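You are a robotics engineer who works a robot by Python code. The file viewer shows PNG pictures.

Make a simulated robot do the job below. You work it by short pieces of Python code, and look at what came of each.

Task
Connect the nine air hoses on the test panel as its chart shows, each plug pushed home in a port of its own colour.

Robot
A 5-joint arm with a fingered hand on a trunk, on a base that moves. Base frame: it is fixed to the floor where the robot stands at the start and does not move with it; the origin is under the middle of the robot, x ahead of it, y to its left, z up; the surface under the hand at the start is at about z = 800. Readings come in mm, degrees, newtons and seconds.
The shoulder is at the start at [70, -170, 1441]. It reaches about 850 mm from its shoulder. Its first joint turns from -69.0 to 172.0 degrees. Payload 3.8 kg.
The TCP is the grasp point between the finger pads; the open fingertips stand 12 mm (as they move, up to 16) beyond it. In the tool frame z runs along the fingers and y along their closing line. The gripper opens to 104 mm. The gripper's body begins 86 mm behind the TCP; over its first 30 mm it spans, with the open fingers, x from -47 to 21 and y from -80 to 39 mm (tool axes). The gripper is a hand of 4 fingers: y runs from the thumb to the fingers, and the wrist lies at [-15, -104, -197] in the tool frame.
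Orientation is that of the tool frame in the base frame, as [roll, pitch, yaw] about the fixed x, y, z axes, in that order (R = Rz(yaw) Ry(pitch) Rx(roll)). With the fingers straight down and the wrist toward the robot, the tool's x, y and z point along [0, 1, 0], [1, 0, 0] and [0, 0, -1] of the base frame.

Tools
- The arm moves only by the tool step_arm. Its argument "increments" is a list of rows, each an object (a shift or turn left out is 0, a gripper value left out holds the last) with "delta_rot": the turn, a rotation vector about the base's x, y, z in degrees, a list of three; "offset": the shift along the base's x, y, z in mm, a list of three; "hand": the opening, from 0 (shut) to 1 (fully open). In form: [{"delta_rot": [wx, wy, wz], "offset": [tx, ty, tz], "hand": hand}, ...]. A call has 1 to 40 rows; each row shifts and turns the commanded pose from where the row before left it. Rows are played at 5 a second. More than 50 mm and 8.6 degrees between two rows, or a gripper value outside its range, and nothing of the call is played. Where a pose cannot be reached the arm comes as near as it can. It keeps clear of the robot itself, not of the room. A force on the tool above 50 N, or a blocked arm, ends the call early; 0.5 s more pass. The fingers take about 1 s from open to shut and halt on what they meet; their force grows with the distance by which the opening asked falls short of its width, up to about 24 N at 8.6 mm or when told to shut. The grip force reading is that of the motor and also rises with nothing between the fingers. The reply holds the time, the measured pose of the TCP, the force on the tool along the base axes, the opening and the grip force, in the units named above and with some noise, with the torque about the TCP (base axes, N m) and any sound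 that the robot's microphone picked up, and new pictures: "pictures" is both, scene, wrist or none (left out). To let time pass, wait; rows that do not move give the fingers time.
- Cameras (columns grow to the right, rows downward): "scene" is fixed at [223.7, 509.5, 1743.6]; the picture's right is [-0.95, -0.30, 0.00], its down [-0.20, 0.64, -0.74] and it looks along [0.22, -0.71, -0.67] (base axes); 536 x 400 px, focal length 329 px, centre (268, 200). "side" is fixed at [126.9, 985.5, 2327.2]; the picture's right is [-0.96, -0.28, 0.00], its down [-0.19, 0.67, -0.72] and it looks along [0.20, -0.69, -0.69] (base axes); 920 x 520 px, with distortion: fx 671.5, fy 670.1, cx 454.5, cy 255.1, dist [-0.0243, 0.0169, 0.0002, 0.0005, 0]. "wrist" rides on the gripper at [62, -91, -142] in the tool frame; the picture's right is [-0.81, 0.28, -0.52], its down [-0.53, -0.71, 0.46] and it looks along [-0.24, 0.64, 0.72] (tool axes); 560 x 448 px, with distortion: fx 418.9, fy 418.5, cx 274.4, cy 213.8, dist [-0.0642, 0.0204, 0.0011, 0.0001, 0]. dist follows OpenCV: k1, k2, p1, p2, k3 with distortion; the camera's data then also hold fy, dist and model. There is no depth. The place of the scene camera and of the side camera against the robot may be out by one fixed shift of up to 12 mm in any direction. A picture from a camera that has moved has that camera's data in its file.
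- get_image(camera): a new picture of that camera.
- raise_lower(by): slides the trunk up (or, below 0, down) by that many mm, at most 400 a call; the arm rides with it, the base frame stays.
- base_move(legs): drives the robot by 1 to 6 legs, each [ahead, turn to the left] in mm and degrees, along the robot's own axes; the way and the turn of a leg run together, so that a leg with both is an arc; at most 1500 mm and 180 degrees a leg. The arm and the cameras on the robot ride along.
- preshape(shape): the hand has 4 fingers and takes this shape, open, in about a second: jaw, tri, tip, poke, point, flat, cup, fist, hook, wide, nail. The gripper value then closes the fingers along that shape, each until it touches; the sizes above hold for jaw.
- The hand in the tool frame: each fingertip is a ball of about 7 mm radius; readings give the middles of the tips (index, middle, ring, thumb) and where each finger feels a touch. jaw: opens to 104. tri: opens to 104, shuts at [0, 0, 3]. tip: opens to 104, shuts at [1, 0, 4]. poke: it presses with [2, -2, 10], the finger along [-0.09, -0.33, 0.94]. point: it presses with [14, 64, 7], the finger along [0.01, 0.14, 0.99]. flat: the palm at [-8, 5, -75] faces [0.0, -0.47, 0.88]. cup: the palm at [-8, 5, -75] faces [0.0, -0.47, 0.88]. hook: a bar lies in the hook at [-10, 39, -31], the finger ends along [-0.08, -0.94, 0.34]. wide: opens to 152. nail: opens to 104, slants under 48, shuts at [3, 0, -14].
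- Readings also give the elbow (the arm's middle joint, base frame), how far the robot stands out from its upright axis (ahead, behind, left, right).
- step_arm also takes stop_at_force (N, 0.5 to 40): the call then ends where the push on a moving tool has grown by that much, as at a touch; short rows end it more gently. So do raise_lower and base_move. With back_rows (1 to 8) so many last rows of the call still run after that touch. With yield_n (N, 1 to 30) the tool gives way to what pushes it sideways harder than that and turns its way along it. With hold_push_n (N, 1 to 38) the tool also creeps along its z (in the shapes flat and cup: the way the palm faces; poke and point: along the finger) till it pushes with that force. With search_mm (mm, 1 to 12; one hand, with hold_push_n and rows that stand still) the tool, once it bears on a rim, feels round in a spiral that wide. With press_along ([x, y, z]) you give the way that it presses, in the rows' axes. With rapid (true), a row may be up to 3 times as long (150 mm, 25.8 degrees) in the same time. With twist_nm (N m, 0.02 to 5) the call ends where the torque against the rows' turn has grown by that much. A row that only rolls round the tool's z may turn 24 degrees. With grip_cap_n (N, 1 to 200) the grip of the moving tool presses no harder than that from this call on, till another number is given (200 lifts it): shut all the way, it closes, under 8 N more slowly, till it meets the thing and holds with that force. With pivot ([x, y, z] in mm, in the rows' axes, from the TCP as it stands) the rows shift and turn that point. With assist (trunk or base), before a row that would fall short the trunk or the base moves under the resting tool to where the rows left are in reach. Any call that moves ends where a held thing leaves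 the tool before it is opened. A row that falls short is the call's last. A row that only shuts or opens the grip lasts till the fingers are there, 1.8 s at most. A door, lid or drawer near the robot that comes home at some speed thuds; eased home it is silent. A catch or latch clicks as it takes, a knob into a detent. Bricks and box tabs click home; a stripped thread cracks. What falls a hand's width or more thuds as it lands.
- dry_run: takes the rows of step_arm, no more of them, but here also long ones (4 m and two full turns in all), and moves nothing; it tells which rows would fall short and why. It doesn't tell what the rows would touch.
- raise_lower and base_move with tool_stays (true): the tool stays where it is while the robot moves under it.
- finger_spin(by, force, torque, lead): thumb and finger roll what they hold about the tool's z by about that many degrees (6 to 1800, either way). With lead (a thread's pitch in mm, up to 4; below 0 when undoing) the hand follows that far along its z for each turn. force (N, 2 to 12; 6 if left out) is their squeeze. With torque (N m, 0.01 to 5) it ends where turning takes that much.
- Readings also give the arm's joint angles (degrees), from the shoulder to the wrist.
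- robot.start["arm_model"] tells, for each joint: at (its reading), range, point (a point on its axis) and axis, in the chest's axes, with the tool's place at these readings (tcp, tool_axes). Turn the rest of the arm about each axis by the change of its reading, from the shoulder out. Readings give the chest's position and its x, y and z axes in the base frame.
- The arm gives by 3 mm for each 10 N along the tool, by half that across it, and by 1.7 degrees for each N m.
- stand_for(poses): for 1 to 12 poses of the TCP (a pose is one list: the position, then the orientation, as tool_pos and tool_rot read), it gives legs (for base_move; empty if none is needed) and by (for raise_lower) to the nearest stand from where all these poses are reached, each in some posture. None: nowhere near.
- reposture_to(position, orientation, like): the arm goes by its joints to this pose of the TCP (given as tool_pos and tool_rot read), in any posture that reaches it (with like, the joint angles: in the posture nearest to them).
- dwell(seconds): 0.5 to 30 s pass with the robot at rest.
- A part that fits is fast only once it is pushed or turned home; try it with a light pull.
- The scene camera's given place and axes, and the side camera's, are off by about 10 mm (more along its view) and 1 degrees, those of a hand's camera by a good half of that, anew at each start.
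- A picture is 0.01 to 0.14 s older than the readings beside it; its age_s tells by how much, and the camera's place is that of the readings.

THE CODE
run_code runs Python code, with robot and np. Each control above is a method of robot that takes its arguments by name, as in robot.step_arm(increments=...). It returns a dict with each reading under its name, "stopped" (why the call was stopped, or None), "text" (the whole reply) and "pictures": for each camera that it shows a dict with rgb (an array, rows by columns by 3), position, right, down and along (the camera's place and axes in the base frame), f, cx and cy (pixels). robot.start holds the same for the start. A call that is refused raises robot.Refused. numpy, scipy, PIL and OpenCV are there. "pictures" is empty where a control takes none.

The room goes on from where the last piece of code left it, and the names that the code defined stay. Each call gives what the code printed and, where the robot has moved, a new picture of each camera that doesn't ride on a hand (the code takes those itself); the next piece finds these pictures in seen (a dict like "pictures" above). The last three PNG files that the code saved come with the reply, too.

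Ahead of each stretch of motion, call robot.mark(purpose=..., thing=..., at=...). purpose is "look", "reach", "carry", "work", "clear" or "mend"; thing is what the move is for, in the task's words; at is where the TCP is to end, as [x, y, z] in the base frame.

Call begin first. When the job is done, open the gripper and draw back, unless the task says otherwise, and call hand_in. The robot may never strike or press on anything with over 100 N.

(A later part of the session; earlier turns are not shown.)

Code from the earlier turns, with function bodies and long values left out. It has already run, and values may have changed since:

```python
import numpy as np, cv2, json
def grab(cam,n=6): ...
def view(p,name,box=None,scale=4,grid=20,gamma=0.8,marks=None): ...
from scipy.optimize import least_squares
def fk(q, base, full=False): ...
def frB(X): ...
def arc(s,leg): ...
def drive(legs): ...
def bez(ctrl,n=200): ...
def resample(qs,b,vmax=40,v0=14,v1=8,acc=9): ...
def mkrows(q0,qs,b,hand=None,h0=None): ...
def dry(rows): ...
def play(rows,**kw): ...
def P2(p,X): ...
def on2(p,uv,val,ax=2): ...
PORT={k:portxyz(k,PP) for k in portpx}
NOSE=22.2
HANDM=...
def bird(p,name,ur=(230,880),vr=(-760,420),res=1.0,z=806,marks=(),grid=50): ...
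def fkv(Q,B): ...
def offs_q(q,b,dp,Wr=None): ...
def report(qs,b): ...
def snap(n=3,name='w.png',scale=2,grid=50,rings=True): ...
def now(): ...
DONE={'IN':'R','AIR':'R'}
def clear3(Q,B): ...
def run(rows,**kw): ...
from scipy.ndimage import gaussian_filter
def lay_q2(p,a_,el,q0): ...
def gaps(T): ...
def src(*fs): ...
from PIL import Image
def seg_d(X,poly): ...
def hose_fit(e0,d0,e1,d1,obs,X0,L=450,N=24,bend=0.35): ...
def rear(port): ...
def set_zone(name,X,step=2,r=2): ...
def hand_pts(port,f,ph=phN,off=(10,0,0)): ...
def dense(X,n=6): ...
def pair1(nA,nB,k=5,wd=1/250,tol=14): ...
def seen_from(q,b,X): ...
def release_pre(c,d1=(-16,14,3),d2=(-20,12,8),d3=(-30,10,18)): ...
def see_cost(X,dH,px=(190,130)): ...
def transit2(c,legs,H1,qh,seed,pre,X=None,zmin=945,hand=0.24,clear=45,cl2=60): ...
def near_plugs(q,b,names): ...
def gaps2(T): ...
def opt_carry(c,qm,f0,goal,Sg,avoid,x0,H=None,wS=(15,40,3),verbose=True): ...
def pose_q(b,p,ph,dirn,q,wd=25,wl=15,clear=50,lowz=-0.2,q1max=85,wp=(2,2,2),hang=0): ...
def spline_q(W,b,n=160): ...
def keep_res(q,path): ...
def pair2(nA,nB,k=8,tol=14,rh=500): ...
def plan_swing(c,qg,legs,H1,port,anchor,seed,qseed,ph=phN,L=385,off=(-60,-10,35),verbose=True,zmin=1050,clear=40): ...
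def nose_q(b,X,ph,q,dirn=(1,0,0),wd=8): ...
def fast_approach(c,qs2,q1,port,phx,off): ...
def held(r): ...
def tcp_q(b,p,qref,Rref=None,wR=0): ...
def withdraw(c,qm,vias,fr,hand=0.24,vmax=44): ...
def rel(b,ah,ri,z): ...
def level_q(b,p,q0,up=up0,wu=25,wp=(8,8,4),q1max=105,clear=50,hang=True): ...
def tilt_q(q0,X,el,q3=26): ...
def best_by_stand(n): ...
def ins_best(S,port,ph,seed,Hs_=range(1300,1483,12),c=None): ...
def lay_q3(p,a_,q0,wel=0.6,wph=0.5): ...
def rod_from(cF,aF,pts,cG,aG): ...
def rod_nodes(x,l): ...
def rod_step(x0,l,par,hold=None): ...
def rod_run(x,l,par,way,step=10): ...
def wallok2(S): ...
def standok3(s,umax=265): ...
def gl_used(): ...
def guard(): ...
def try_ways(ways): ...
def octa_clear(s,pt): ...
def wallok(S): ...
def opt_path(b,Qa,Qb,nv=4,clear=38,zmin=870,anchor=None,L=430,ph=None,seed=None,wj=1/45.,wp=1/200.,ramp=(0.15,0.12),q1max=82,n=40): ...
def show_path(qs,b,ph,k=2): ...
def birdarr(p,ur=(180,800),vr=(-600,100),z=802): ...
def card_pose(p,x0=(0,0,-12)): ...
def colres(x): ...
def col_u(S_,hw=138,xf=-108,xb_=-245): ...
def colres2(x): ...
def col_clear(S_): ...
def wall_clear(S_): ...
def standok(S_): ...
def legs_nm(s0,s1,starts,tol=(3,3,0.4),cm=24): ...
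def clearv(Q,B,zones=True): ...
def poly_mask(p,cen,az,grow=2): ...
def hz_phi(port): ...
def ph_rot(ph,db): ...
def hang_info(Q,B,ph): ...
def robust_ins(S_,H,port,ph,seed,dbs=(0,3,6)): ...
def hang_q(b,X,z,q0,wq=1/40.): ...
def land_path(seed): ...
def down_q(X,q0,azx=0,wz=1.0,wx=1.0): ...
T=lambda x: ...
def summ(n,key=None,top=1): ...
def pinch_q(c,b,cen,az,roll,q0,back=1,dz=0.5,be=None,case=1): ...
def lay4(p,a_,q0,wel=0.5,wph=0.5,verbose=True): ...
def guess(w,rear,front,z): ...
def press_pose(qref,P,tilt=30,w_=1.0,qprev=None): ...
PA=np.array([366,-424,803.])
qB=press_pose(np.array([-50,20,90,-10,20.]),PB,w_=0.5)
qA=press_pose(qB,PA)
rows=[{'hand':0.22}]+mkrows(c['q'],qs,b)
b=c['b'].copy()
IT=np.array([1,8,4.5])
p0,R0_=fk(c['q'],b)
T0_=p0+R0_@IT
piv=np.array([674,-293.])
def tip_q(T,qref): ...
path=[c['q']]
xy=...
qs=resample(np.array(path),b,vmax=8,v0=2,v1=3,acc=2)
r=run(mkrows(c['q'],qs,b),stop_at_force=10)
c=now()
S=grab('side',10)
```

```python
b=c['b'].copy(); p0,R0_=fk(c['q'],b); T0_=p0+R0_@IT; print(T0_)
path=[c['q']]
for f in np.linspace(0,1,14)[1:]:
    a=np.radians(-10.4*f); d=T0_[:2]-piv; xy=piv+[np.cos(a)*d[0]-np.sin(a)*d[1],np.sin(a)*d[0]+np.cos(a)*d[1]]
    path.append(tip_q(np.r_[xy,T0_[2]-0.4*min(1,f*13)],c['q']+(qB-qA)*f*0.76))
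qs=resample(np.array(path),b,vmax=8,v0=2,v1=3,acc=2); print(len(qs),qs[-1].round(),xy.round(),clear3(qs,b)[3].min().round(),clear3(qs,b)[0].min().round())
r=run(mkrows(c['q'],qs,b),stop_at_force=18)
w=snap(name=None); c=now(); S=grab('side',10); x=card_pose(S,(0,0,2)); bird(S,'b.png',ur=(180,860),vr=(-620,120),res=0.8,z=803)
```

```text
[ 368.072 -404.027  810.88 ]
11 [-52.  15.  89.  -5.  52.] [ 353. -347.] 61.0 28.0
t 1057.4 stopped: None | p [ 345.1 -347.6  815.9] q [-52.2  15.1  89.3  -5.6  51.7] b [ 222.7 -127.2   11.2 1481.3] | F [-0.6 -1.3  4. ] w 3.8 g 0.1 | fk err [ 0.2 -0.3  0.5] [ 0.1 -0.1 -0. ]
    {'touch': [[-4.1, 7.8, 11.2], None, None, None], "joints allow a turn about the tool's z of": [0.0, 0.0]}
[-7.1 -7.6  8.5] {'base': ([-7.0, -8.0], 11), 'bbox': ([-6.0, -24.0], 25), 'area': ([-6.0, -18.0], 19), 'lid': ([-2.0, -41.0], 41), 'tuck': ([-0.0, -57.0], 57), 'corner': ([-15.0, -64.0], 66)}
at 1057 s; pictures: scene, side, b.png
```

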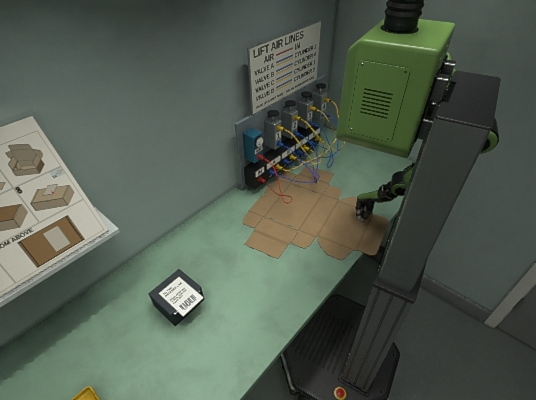

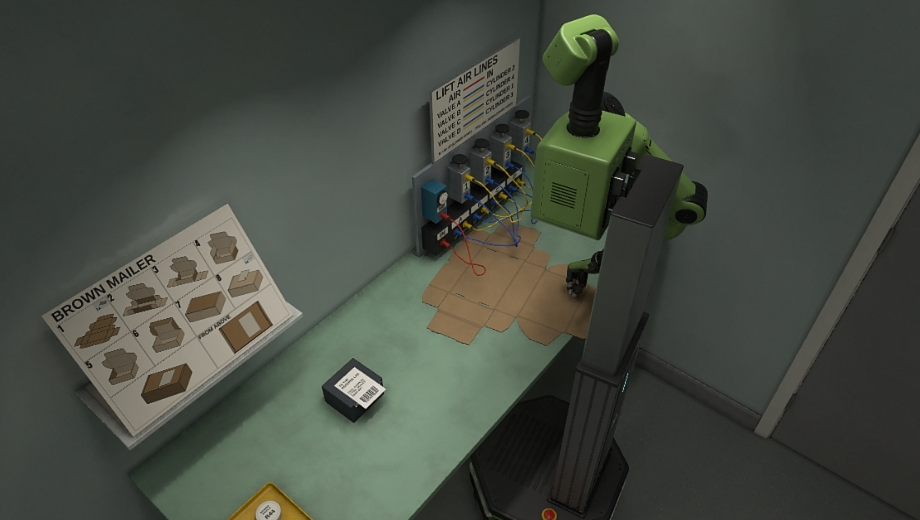

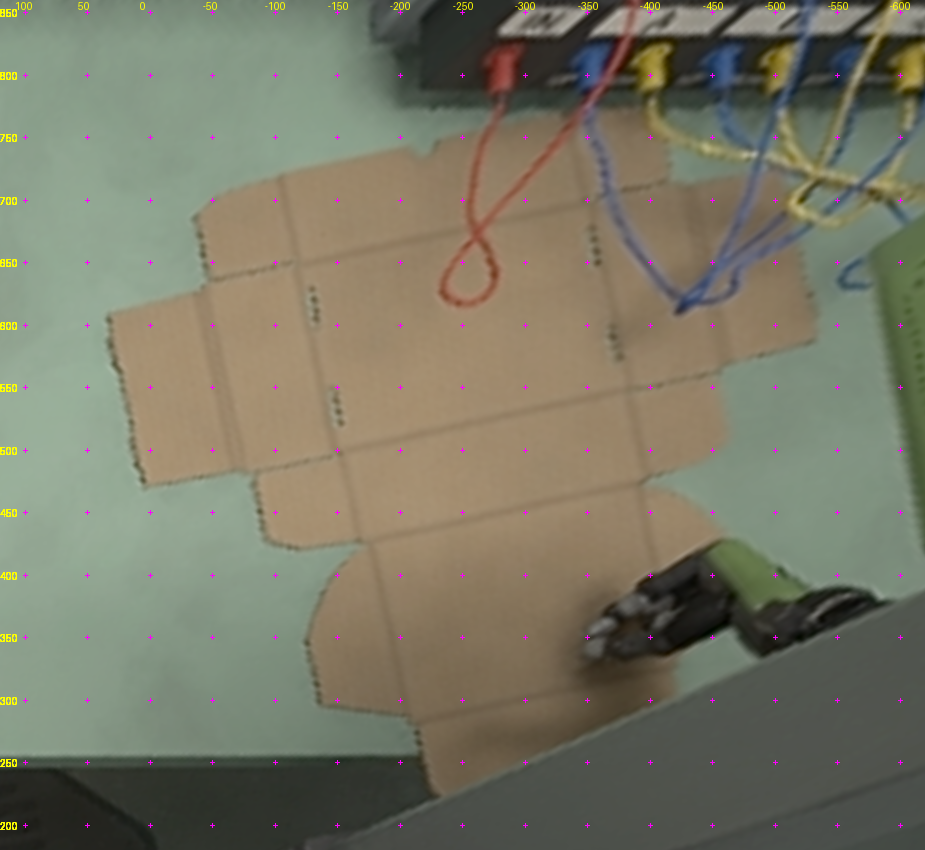

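```python
view(w,'a.png',None,2,grid=50)
```

```text
at 1057 s; pictures: a.png
```

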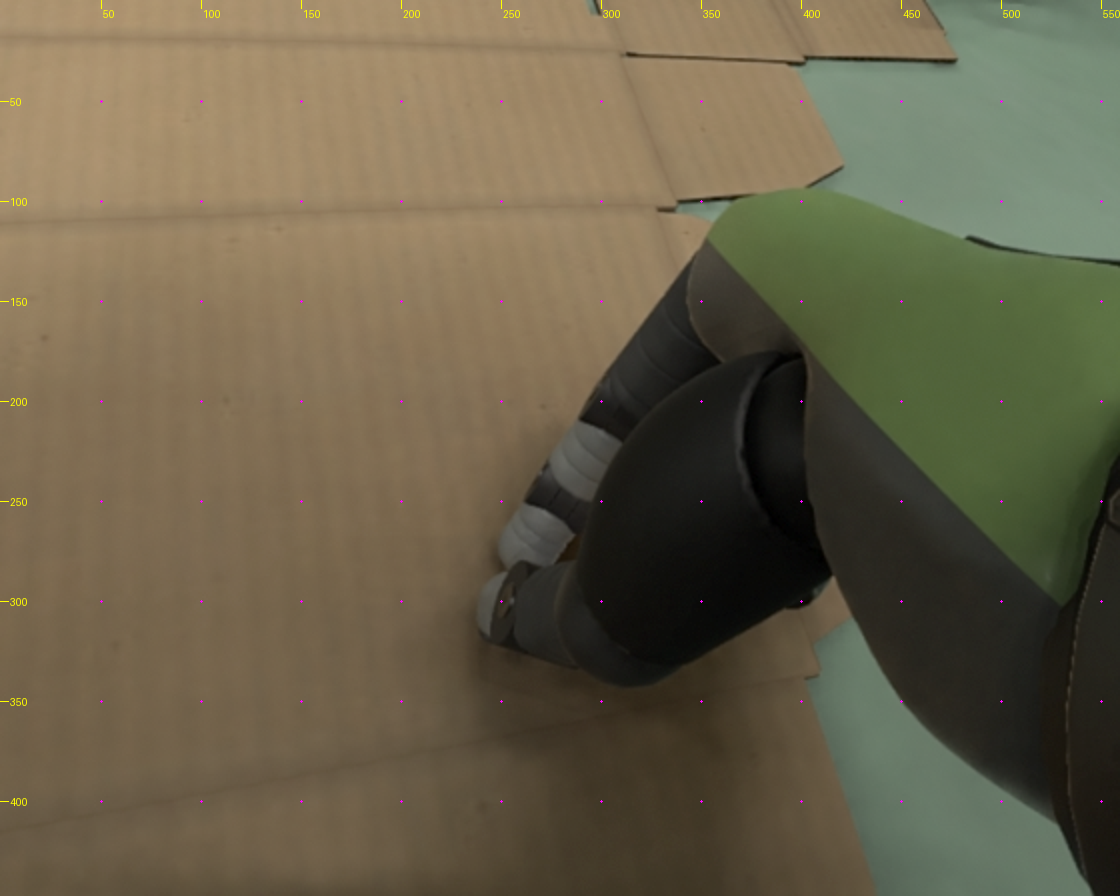

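```python
E1=on2(w,(403,340),803.5); E2=on2(w,(437,446),803.5); N1=on2(w,(407,321),803.5); N2=on2(w,(424,309),803.5); print(E1,E2,N1,N2, on2(w,(409,337),803.5))
b=c['b'].copy(); print('surface z', T0_[2]-7, fk(c['q'],b)[0]+fk(c['q'],b)[1]@IT)
def press2(qref,T,tilt=30):
    def res(q):
        p,R=fk(q,b); e=clear3(q,b); t=np.degrees(np.arccos(-R[2,2]))
        return np.r_[(p+R@IT-T)*2,(q-qref)/25,max(0,t-tilt)*0.5,max(0,55-e[3][0])/8,max(0,20-e[0][0])/2,max(0,-61-q[0]),max(0,R[2,1]+0.1)*30]
    return least_squares(res,np.array(qref,float)).x
for TA,TB in (((303,-428,808),(303,-365,808)),((420,-482,808),(412,-425,808))):
    q1=press2(c['q'],np.array(TA,float)); q2=press2(q1,np.array(TB,float))
    for q in (q1,q2): R=fk(q,b)[1]; print(q.round(),R[:,2].round(2),R[:,1].round(2),[float(x[0].round()) for x in clear3(q,b)])
```

```text
[ 325.286 -417.931  803.5  ] [ 279.334 -427.292  803.5  ] [ 334.69  -421.586  803.5  ] [ 341.253 -432.165  803.5  ] [ 326.832 -421.375  803.5  ]
surface z 803.8799838553887 [ 352.574 -347.466  810.122]
[-57.  23.  87.  -7.  51.] [-0.19  0.19 -0.96] [ 0.94 -0.24 -0.24] [24.0, 218.0, 232.0, 97.0]
[-56.  16.  89.  -6.  52.] [-0.13  0.31 -0.94] [ 0.92 -0.32 -0.23] [24.0, 226.0, 228.0, 55.0]
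[-46.  31.  82.  -9.  51.] [-0.1   0.08 -0.99] [ 0.98 -0.18 -0.11] [27.0, 117.0, 218.0, 148.0]
[-47.  25.  86.  -8.  52.] [-0.06  0.19 -0.98] [ 0.97 -0.22 -0.1 ] [27.0, 126.0, 212.0, 118.0]
at 1057 s; pictures: none, as the robot has not moved
```

```python
p0,R0_=fk(c['q'],b); T0_=p0+R0_@IT
qS=press2(c['q'],np.array([306,-435,808.0])); qE=press2(qS,np.array([293,-374,808.0])); print(qS.round(),qE.round(),clear3(qE,b)[3].round())
Pp=bez([T0_,T0_+[0,-2,16],np.array([318,-425,830.]),np.array([306,-438,826.]),np.array([306,-436,812.])],24)
path=np.array([c['q']]+[tip_q(T,c['q']+(qS-c['q'])*(i+1)/23) for i,T in enumerate(Pp[1:])])
qs1=resample(path,b,vmax=26,v0=6,v1=4,acc=7)
Pp=[np.array([306,-436,812.]),np.array([306,-435,809.])]+[np.array([306,-433,808.0])+(np.array([293,-374,808.0])-np.array([306,-433,808.0]))*f for f in np.linspace(0,1,12)]
path2=np.array([tip_q(T,qS+(qE-qS)*max(0,(i-2)/11)) for i,T in enumerate(Pp)]); path2[0]=qs1[-1]
qs2=resample(path2,b,vmax=7,v0=2,v1=3,acc=1.5); print(len(qs1),len(qs2),clear3(qs2,b)[3].min().round(),clear3(qs1,b)[0].min().round())
robot.mark(purpose='mend',thing='cardboard blank, push its edge back to where it lay',at=list(frB(fk(qs2[-1],b)[0])))
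r=run(mkrows(c['q'],qs1,b))
r=run(mkrows(qs1[-1],qs2,b),stop_at_force=12)
w=snap(); c=now(); S=grab('side',10); x=card_pose(S,(0,0,2)); bird(S,'b.png',ur=(180,860),vr=(-620,120),res=0.8,z=803)
```

```text
[-56.  24.  86.  -7.  51.] [-57.  17.  88.  -6.  52.] [55.]
8 13 55.0 28.0
t 1059.4 stopped: None | p [ 298.2 -436.5  819.1] q [-57.1  24.9  86.8  -6.5  51.5] b [ 222.9 -127.1   11.2 1481.3] | F [0.7 0.1 0.4] w 5.1 g 0.0 | fk err [ 0.1 -0.4  1.2] [ 0. -0. -0.]
    {"joints allow a turn about the tool's z of": [0.0, 0.0]}
t 1062.8 stopped: None | p [ 285.4 -373.6  814.4] q [-57.   16.6  88.1  -6.1  51.6] b [ 222.8 -127.1   11.2 1481.3] | F [ 0.7 -0.4  1. ] w 5.1 g 0.0 | fk err [1.5 0.1 1.1] [ 0.1 -0.1 -0. ]
    {'touch': [[2.2, 9.4, 11.7], None, None, None], "joints allow a turn about the tool's z of": [0.0, 0.0]}
[-4.   4.3  1.1] {'base': ([-4.0, 4.0], 6), 'bbox': ([-4.0, 2.0], 4), 'area': ([-4.0, 3.0], 5), 'lid': ([-4.0, -0.0], 4), 'tuck': ([-4.0, -2.0], 4), 'corner': ([-6.0, -3.0], 7)}
at 1063 s; pictures: scene, side, w.png, b.png
```

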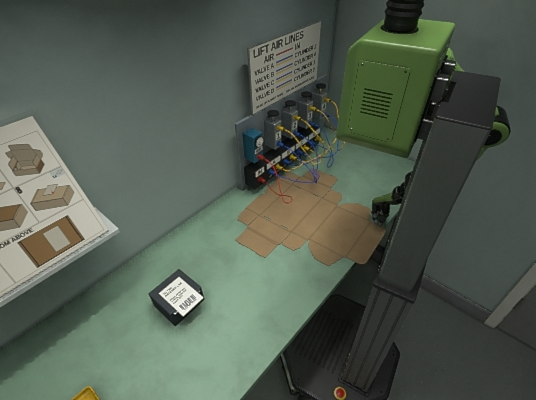

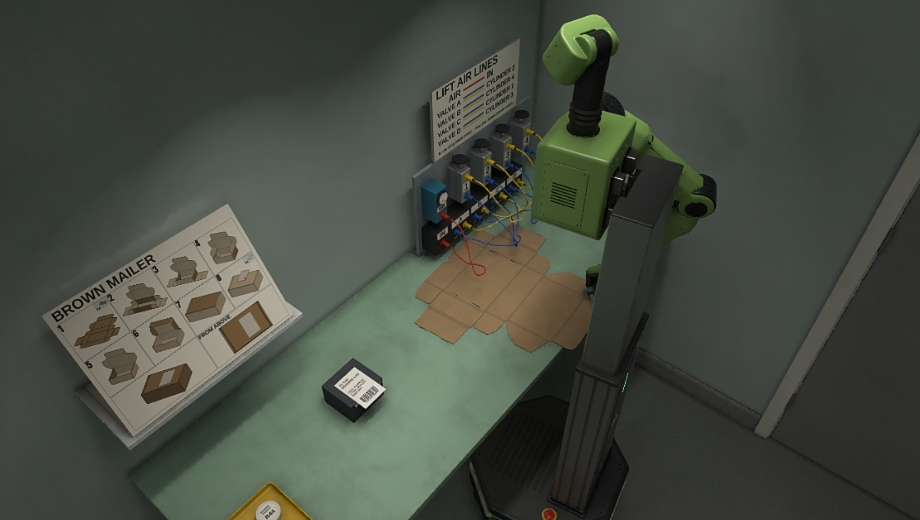

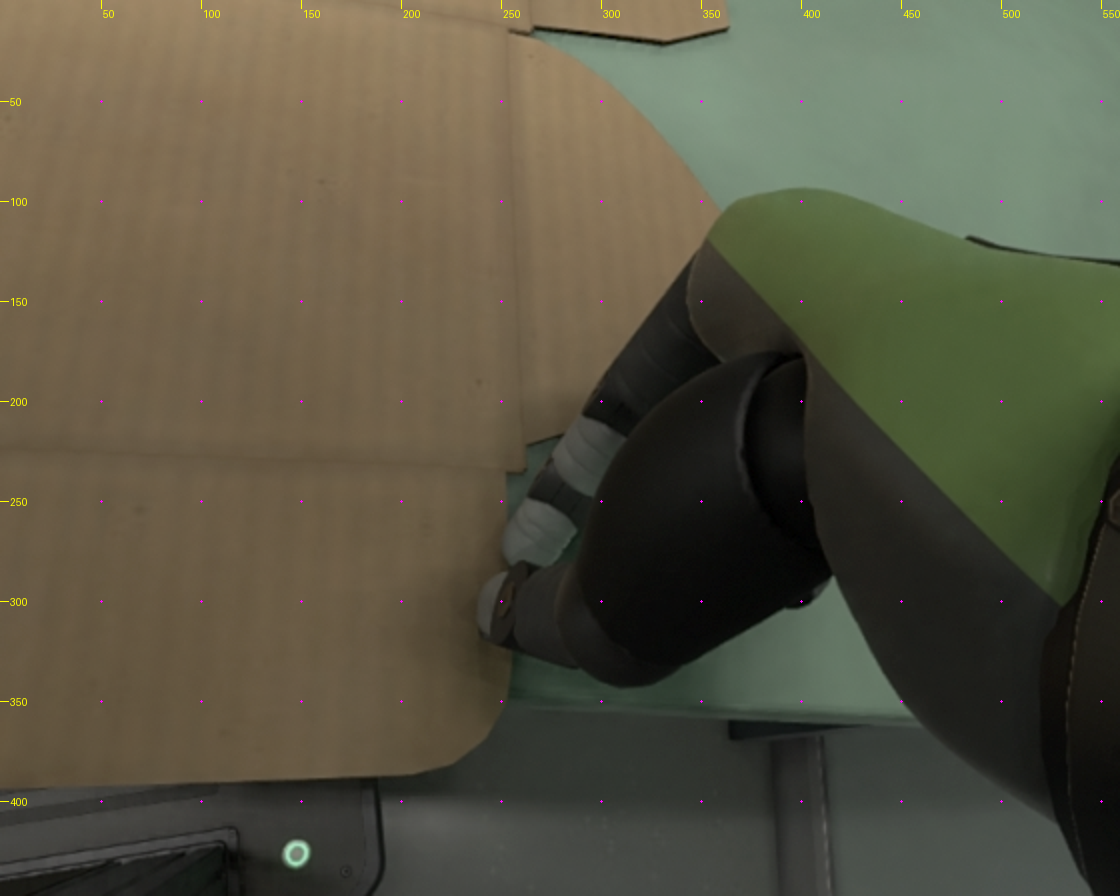

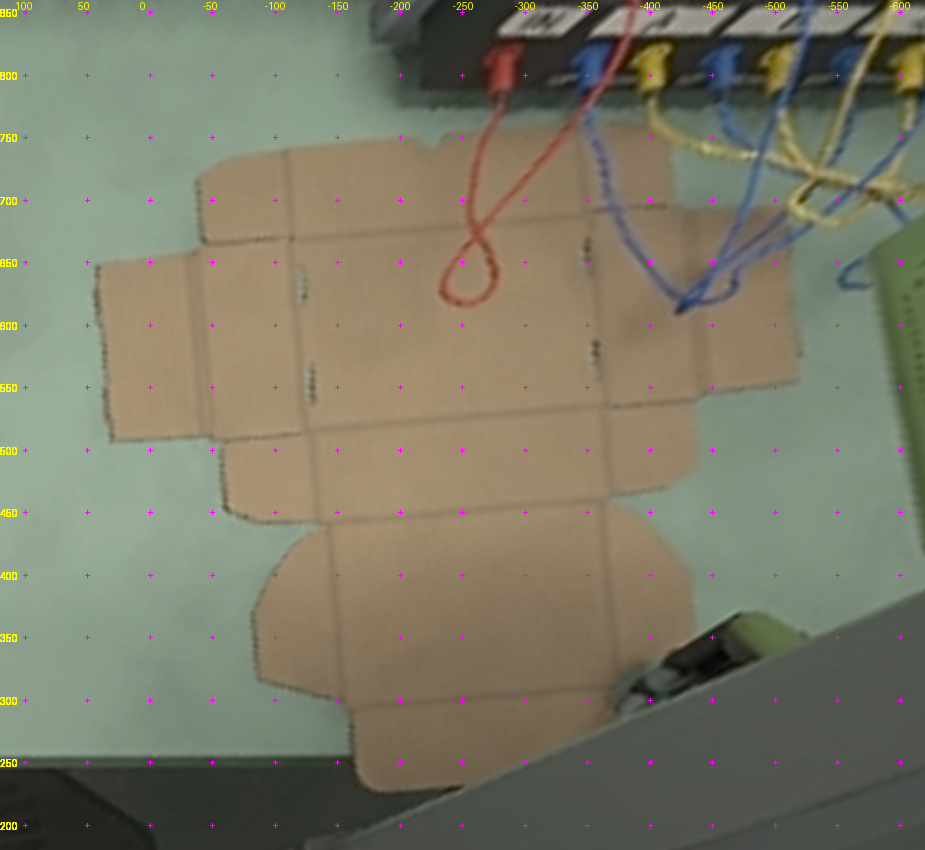

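```python
b=c['b'].copy(); leg=(-180,0); b1=np.r_[arc(b[:3],leg),b[3]]; print(b1, HANDM.shape if hasattr(HANDM,'shape') else type(HANDM), len(PORT))
PP=np.array([PORT[k]+[-12,0,0] for k in PORT]); CP=np.array([62,-91,-142.]); CR=np.array([[-0.81,0.28,-0.52],[-0.53,-0.71,0.46],[-0.24,0.64,0.72]])
rng=np.random.default_rng(0); Q=np.c_[rng.uniform(-60,10,60000),rng.uniform(5,60,60000),rng.uniform(80,135,60000),rng.uniform(-100,60,60000),rng.uniform(-90,130,60000)]
p,R,_=fkv(Q,np.tile(b1,(len(Q),1))); D=(np.einsum('nji,nkj->nki',R,PP[None]-p[:,None])-CP)@CR.T; U=274+419*D[...,0]/D[...,2]; V=214+419*D[...,1]/D[...,2]
vis=(D[...,2]>0)&(U>12)&(U<548)&(V>12)&(V<436)&~((U>215)&(V>75))
ok=np.where((vis.sum(1)>=17)&(p[:,2]>930))[0]; print(len(ok))
e0_,s0_,_,_=clearv(Q[ok],b); e1_,s1_,p1_,_=clearv(Q[ok],b1)
cost=np.abs(Q[ok]-c['q']).max(1)/40+np.linalg.norm(Q[ok]-c['q'],axis=1)/60+(18-vis[ok].sum(1))+np.maximum(70-e0_,0)/10+np.maximum(60-s0_,0)/10+D[ok][...,2].mean(1)/250
for j in np.argsort(cost)[:6]: print(Q[ok[j]].round(),p1_[j].round(),vis[ok[j]].sum(),e0_[j].round(),s0_[j].round(),D[ok[j]][:,2].mean().round(),cost[j].round(2))
qF=Q[ok[np.argmin(cost)]]
```

```text
[  46.185 -162.047   11.19  1481.3  ] (448, 560) 18
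0
Traceback (most recent call last):
  File "code626", line 10, in <module>
    qF=Q[ok[np.argmin(cost)]]
            ~~~~~~~~~^^^^^^
ValueError: attempt to get argmin of an empty sequence
at 1063 s; pictures: none, as the robot has not moved
```

```python
print(np.bincount(vis.sum(1)))
Q=np.c_[rng.uniform(-60,20,200000),rng.uniform(0,70,200000),rng.uniform(70,138,200000),rng.uniform(-108,100,200000),rng.uniform(-150,160,200000)]
p,R,_=fkv(Q,np.tile(b1,(len(Q),1))); D=(np.einsum('nji,nkj->nki',R,PP[None]-p[:,None])-CP)@CR.T; U=274+419*D[...,0]/D[...,2]; V=214+419*D[...,1]/D[...,2]
hm=cv2.dilate((HANDM>0).astype(np.uint8),np.ones((15,15),np.uint8)); print(hm.mean(),hm[300,400],hm[50,50])
inb=(D[...,2]>0)&(U>12)&(U<548)&(V>12)&(V<436); Ui=np.clip(U,0,559).astype(int); Vi=np.clip(V,0,447).astype(int)
vis=inb&(hm[Vi,Ui]==hm[50,50]); print(np.bincount(vis.sum(1)))
ok=np.where((vis.sum(1)>=15)&(p[:,2]>920))[0]; print(len(ok))
e0_,s0_,_,_=clearv(Q[ok],b); e1_,s1_,p1_,_=clearv(Q[ok],b1)
cost=np.abs(Q[ok]-c['q']).max(1)/40+np.linalg.norm(Q[ok]-c['q'],axis=1)/60+(18-vis[ok].sum(1))*0.6+np.maximum(70-e0_,0)/10+np.maximum(60-s0_,0)/10+D[ok][...,2].mean(1)/250
for j in np.argsort(cost)[:8]: print(Q[ok[j]].round(),p1_[j].round(),vis[ok[j]].sum(),[k for k,v_ in zip(PORT,vis[ok[j]]) if not v_],e0_[j].round(),s0_[j].round(),D[ok[j]][:,2].mean().round(),cost[j].round(2))
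```

```text
[37467  4927  4075  3344  2643  2331  1924  1448   970   481   218   100    53    16     1     1     1]
0.3193877551020408 1 0
[130395  10245   9848   9150   7652   6744   6337   5431   4746   3623   2478   1594    879    484    233    121     37      3]
161
[-22.  60. 138. -58.   9.] [ 546. -419. 1191.] 15 ['Dy', '4b', '4y'] 56.0 198.0 436.0 7.94
[-22.  29. 137. -70. 128.] [ 514. -329. 1132.] 15 ['3y', '4b', '4y'] 63.0 124.0 476.0 8.24
[-26.  63. 135. -57.  -2.] [ 537. -445. 1169.] 16 ['IN', '4y'] 48.0 206.0 447.0 8.29
[-27.  53. 135. -54.   8.] [ 516. -414. 1135.] 15 ['2y', '4b', '4y'] 51.0 183.0 463.0 8.29
[-26.  51. 133. -55.  -7.] [ 521. -433. 1128.] 15 ['2y', '4b', '4y'] 54.0 189.0 456.0 8.33
[-16.  23. 137. -80. 123.] [ 519. -318. 1134.] 15 ['3y', '4b', '4y'] 61.0 108.0 471.0 8.42
[-18.  25. 138. -80. 124.] [ 511. -329. 1129.] 15 ['3y', '4b', '4y'] 61.0 113.0 469.0 8.45
[   3.   13.  137. -106.   96.] [ 540. -278. 1172.] 15 ['3y', '4b', '4y'] 72.0 88.0 495.0 8.5
at 1063 s; pictures: none, as the robot has not moved
```

```python
names=list(PORT); wt=np.array([2.0 if k[0] in '34DC' else 1.0 for k in names])
ok=np.where((vis.sum(1)>=9)&(p[:,2]>930)&(p[:,0]<380)&(np.abs(Q-c['q']).max(1)<75))[0]; print(len(ok))
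e0_,s0_,p0_,_=clearv(Q[ok],b)
cost=np.abs(Q[ok]-c['q']).max(1)/40+np.linalg.norm(Q[ok]-c['q'],axis=1)/60+((~vis[ok])@wt)*0.3+np.maximum(90-e0_,0)/10+np.maximum(60-s0_,0)/10
for j in np.argsort(cost)[:6]: print(Q[ok[j]].round(),p0_[j].round(),vis[ok[j]].sum(),[k for k,v_ in zip(PORT,vis[ok[j]]) if not v_],e0_[j].round(),s0_[j].round(),D[ok[j]][:,2].mean().round(),cost[j].round(2))
qF=Q[ok[np.argmin(cost)]]
q1=offs_q(c['q'],b,[2,-5,14])
path=opt_path(b,[c['q'],q1],[qF],nv=2,clear=60,zmin=900); qs=resample(path,b,vmax=42,v0=7,v1=8); report(qs,b)
```

```text
283
[-59.  16. 111.  15.  75.] [ 449. -254.  997.] 11 ['1y', '2b', '2y', '3b', '3y', '4b', '4y'] 138.0 62.0 572.0 4.54
[-52.  15. 111.   1.  65.] [ 492. -258.  965.] 10 ['1b', '1y', '2b', '2y', '3b', '3y', '4b', '4y'] 91.0 61.0 526.0 4.64
[-53.  21. 109.   1.  66.] [ 480. -287.  948.] 9 ['AIR', '1b', '1y', '2b', '2y', '3b', '3y', '4b', '4y'] 103.0 92.0 511.0 4.86
[-60.  14. 106.  17.  59.] [ 421. -267.  962.] 10 ['1b', '1y', '2b', '2y', '3b', '3y', '4b', '4y'] 140.0 58.0 589.0 4.89
[-55.  18.  99.  20.  56.] [ 436. -293.  931.] 9 ['AIR', '1b', '1y', '2b', '2y', '3b', '3y', '4b', '4y'] 109.0 78.0 569.0 5.01
[-51.  29. 101.  12.  67.] [ 487. -328.  940.] 9 ['AIR', '1b', '1y', '2b', '2y', '3b', '3y', '4b', '4y'] 88.0 138.0 513.0 5.06
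cost 2.19 [[-62, 41, 123, 8, 62], [-56, 24, 111, 11, 68]]
rows 19 env [-12 -13   1  18  42  67  95 124 136 134 140 137 129 123 123 121 127 134 138] self 48.0
  path [[277, -374, 812], [281, -378, 824], [343, -373, 865], [400, -350, 918], [442, -314, 978], [469, -270, 1042], [484, -267, 1034], [471, -276, 983], [454, -263, 979], [449, -254, 997]] [ 449. -254.  997.]
at 1063 s; pictures: none, as the robot has not moved
```

```python
qF=np.array([-57,19,112,12,73.]); q1=offs_q(c['q'],b,[4,-4,12]); print(q1.round())
path=bez([c['q'],q1+(q1-c['q'])*0.6,qF],80); qs=resample(path,b,vmax=36,v0=6,v1=8); report(qs,b)
rows=mkrows(c['q'],qs,b)
for i,r_ in enumerate(rows):
    if i>=3: r_['hand']=float(min(1,0.05+(i-2)*0.2))
rows[-1]['hand']=1.0
assert clearv(qs,b)[1].min()>45
robot.mark(purpose='clear',thing='finished test panel',at=list(frB(fk(qF,b1)[0])))
r=run(rows,grip_cap_n=200); r=drive([leg])
w=snap(n=6); S=grab('side',16); Sc=grab('scene',16); view(S,'a.png',(400,90,600,290),5.5,grid=None); view(S,'b.png',None,1.4,grid=None); x=card_pose(S,(-4,4,1))
```

```text
[-59.  18.  91.  -8.  53.]
rows 12 env [ -6   2  14  30  49  69  91 115 129 126 126 128] self 57.0
  path [[287, -374, 818], [298, -370, 826], [316, -361, 837], [339, -348, 853], [364, -333, 872], [387, -319, 892], [409, -304, 913], [429, -290, 937], [447, -277, 961], [459, -267, 980], [466, -261, 993], [470, -259, 1000]] [ 470. -259. 1000.]
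t 1065.6 stopped: None | p [ 471.  -259.1 1002. ] q [-57.   19.2 112.4  11.7  73.2] b [ 222.8 -127.1   11.2 1481.3] | F [ 0.1 -1.2  0. ] w 104.0 g 0.0 | fk err [-0.1 -1.   0.5] [-0. -0. -0.]
    {"joints allow a turn about the tool's z of": [0.0, 0.0]}
t 1067.6 stopped: None | p [ 293.6 -292.9 1001.1] q [-56.9  19.  112.1  12.1  72.8] b [  44.6 -161.1   11.2 1481.5] | F [-0.5  0.1 -0.7] w 104.0 g 0.1 | fk err [ 0.6 -1.2  0.2] [ 0.1 -0.1  0.1]
rings ['IN', 'AIR', 'Ab', 'Ay', 'Bb', 'By', 'Cb', 'Cy', 'Dy', '1b', '2b'] [ 0.77 -0.28  0.07  0.21 -0.02 -0.01] max res 0.7
[-4.   4.4  1.1] {'base': ([-4.0, 4.0], 6), 'bbox': ([-4.0, 2.0], 4), 'area': ([-4.0, 3.0], 5), 'lid': ([-4.0, -0.0], 4), 'tuck': ([-4.0, -2.0], 4), 'corner': ([-5.0, -3.0], 6)}
at 1068 s; pictures: scene, side, w.png, a.png, b.png
```

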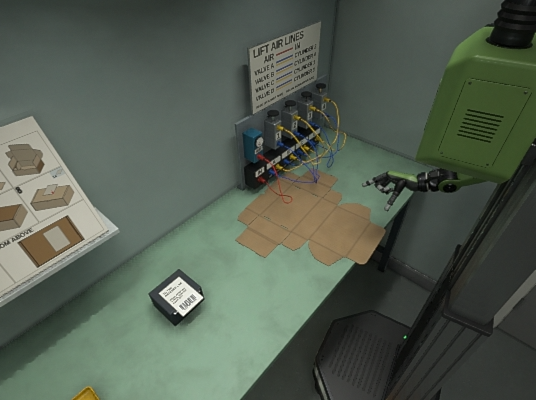

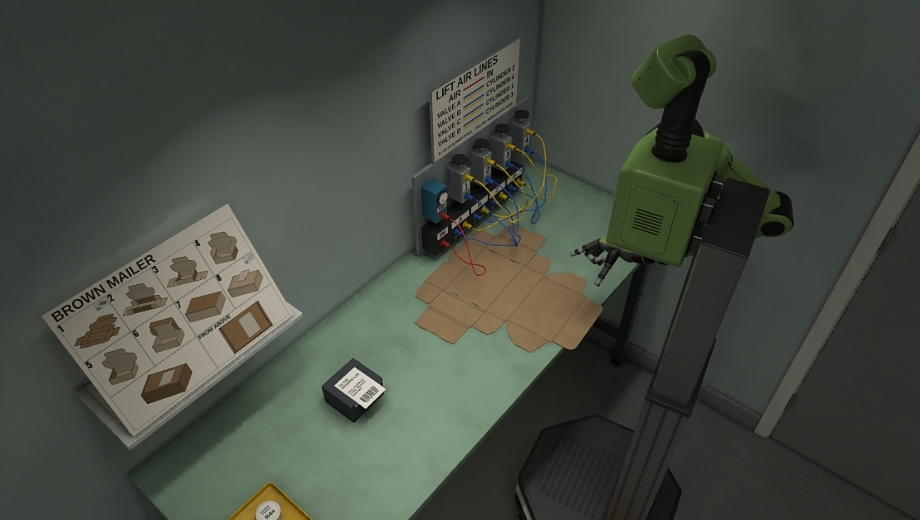

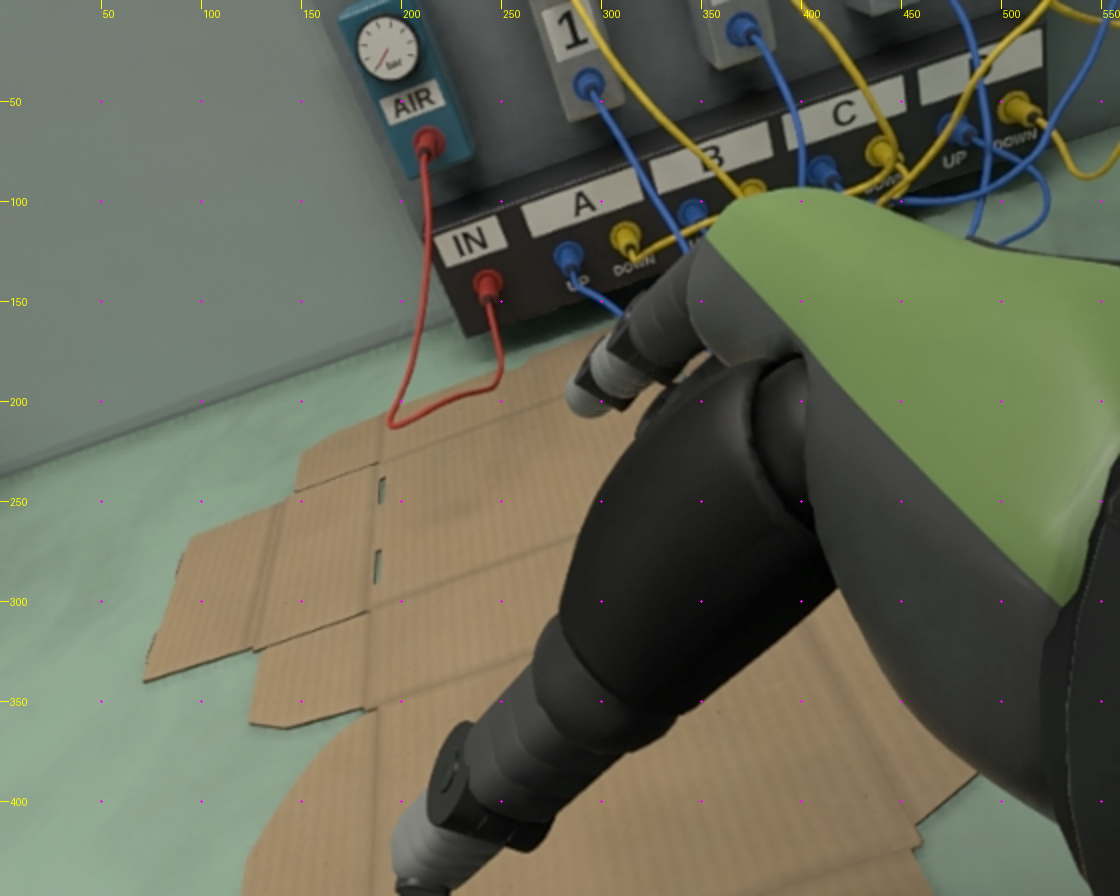

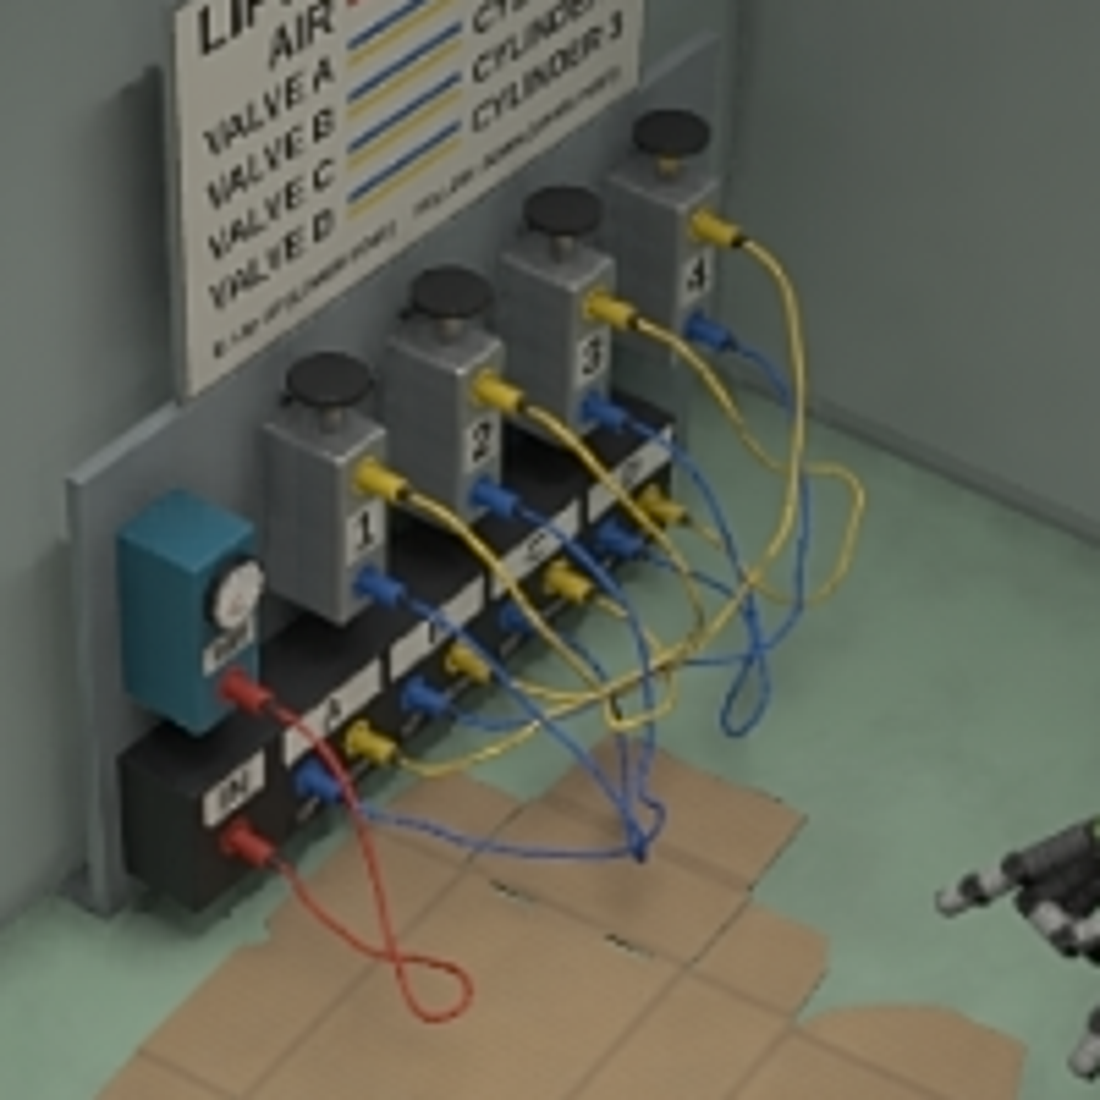

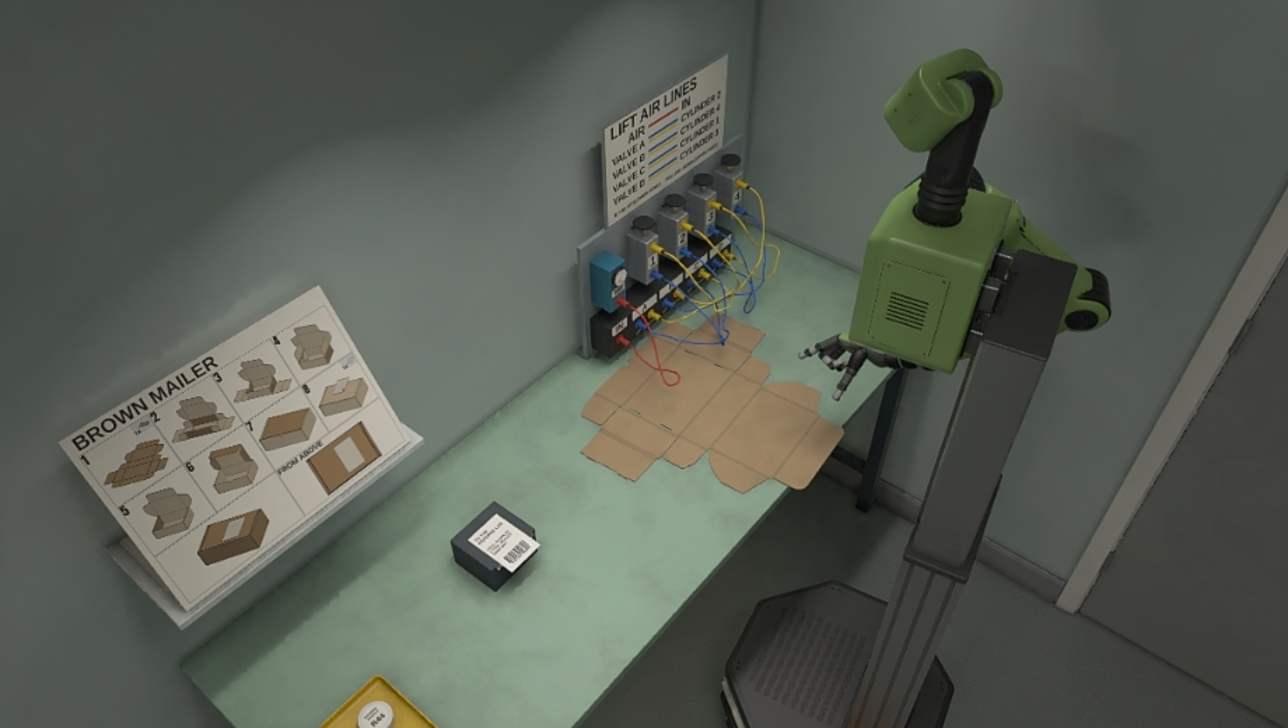

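```python
S=grab('side',24)
# chart, rectified
vv,zz=np.meshgrid(np.arange(-150,-760,-0.8),np.arange(1440,1120,-0.8)); X=np.c_[np.full(vv.size,850.),vv.ravel(),zz.ravel()]
uv=P2(S,X).astype(np.float32); im=cv2.remap(S['rgb'],uv[:,0].reshape(vv.shape),uv[:,1].reshape(vv.shape),cv2.INTER_CUBIC); Image.fromarray((255*(im/255.)**0.7).astype(np.uint8)).save('a.png')
# rear end of every plug where it should be when seated
marks=[list(P2(S,PORT[k]+[10-NOSE-13,0,0])) for k in PORT]; view(S,'b.png',(425,115,565,260),7.5,grid=None,marks=marks)
A=robot.start['pictures']['side']['rgb'].astype(float); B=S['rgb'].astype(float); B*=A.mean()/B.mean()
Image.fromarray(np.clip(np.abs(gaussian_filter(A-B,(0.7,0.7,0)))*4,0,255).astype(np.uint8)).resize((1288,728)).save('c.png'); print(DONE,len(DONE))
```

```text
{'IN': 'R', 'AIR': 'R', 'Db': 'B4', '3b': 'B4', 'Dy': 'Y4', 'Cy': 'Y1', '3y': 'Y4', 'Cb': 'B1', 'By': 'Y2', 'Bb': 'B2', '4b': 'B2', '4y': 'Y2', 'Ay': 'Y3', 'Ab': 'B3', '2b': 'B3', '2y': 'Y3', '1b': 'B1', '1y': 'Y1'} 18
at 1068 s; pictures: a.png, b.png, c.png
```

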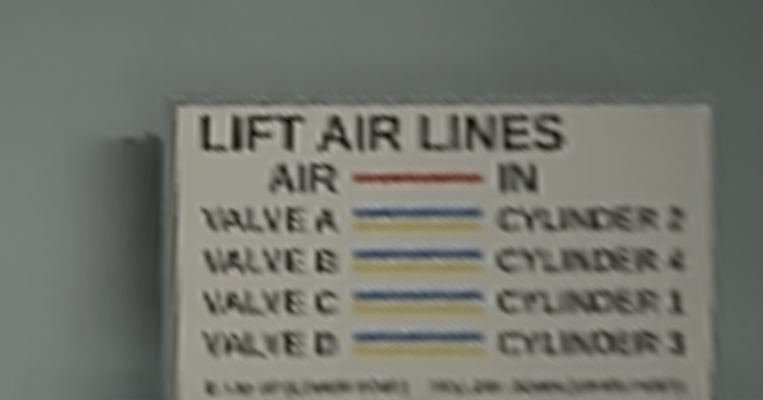

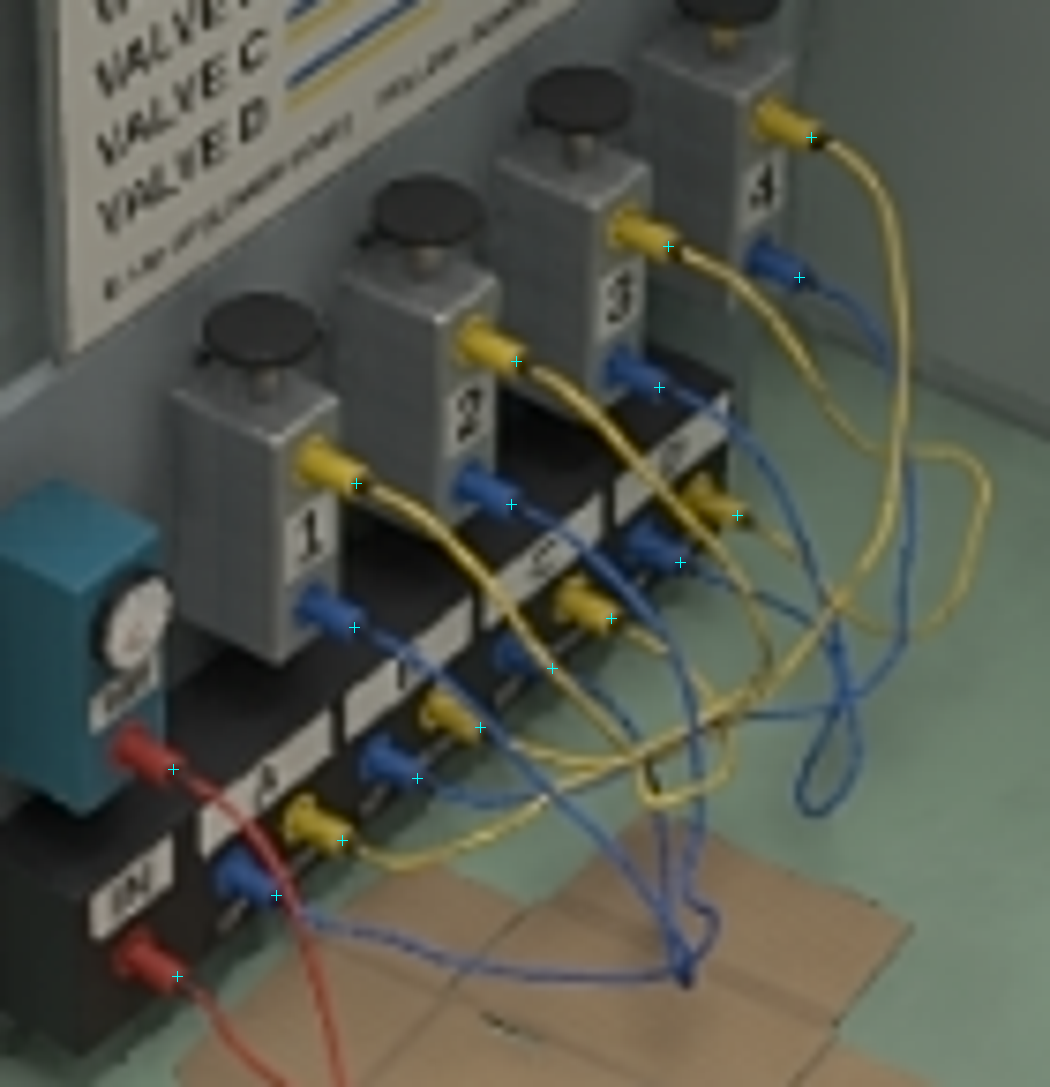

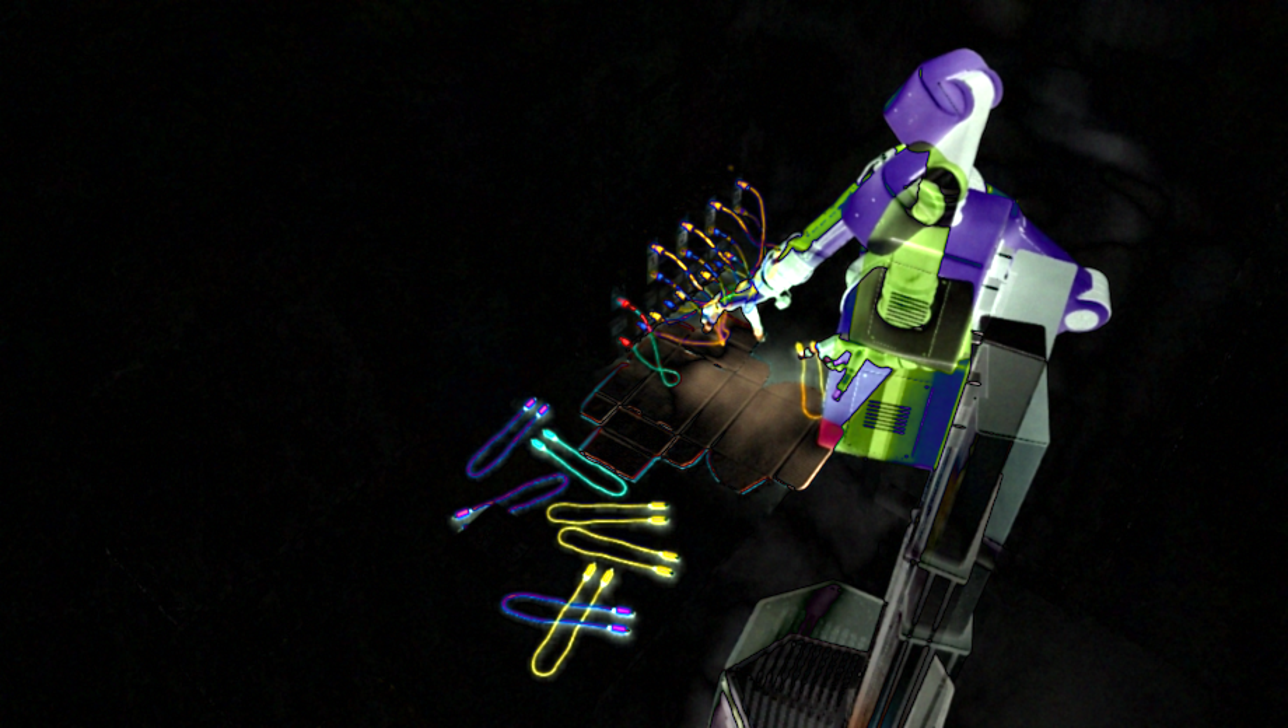

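Request:
hand_in()

```text
Handed in.
```

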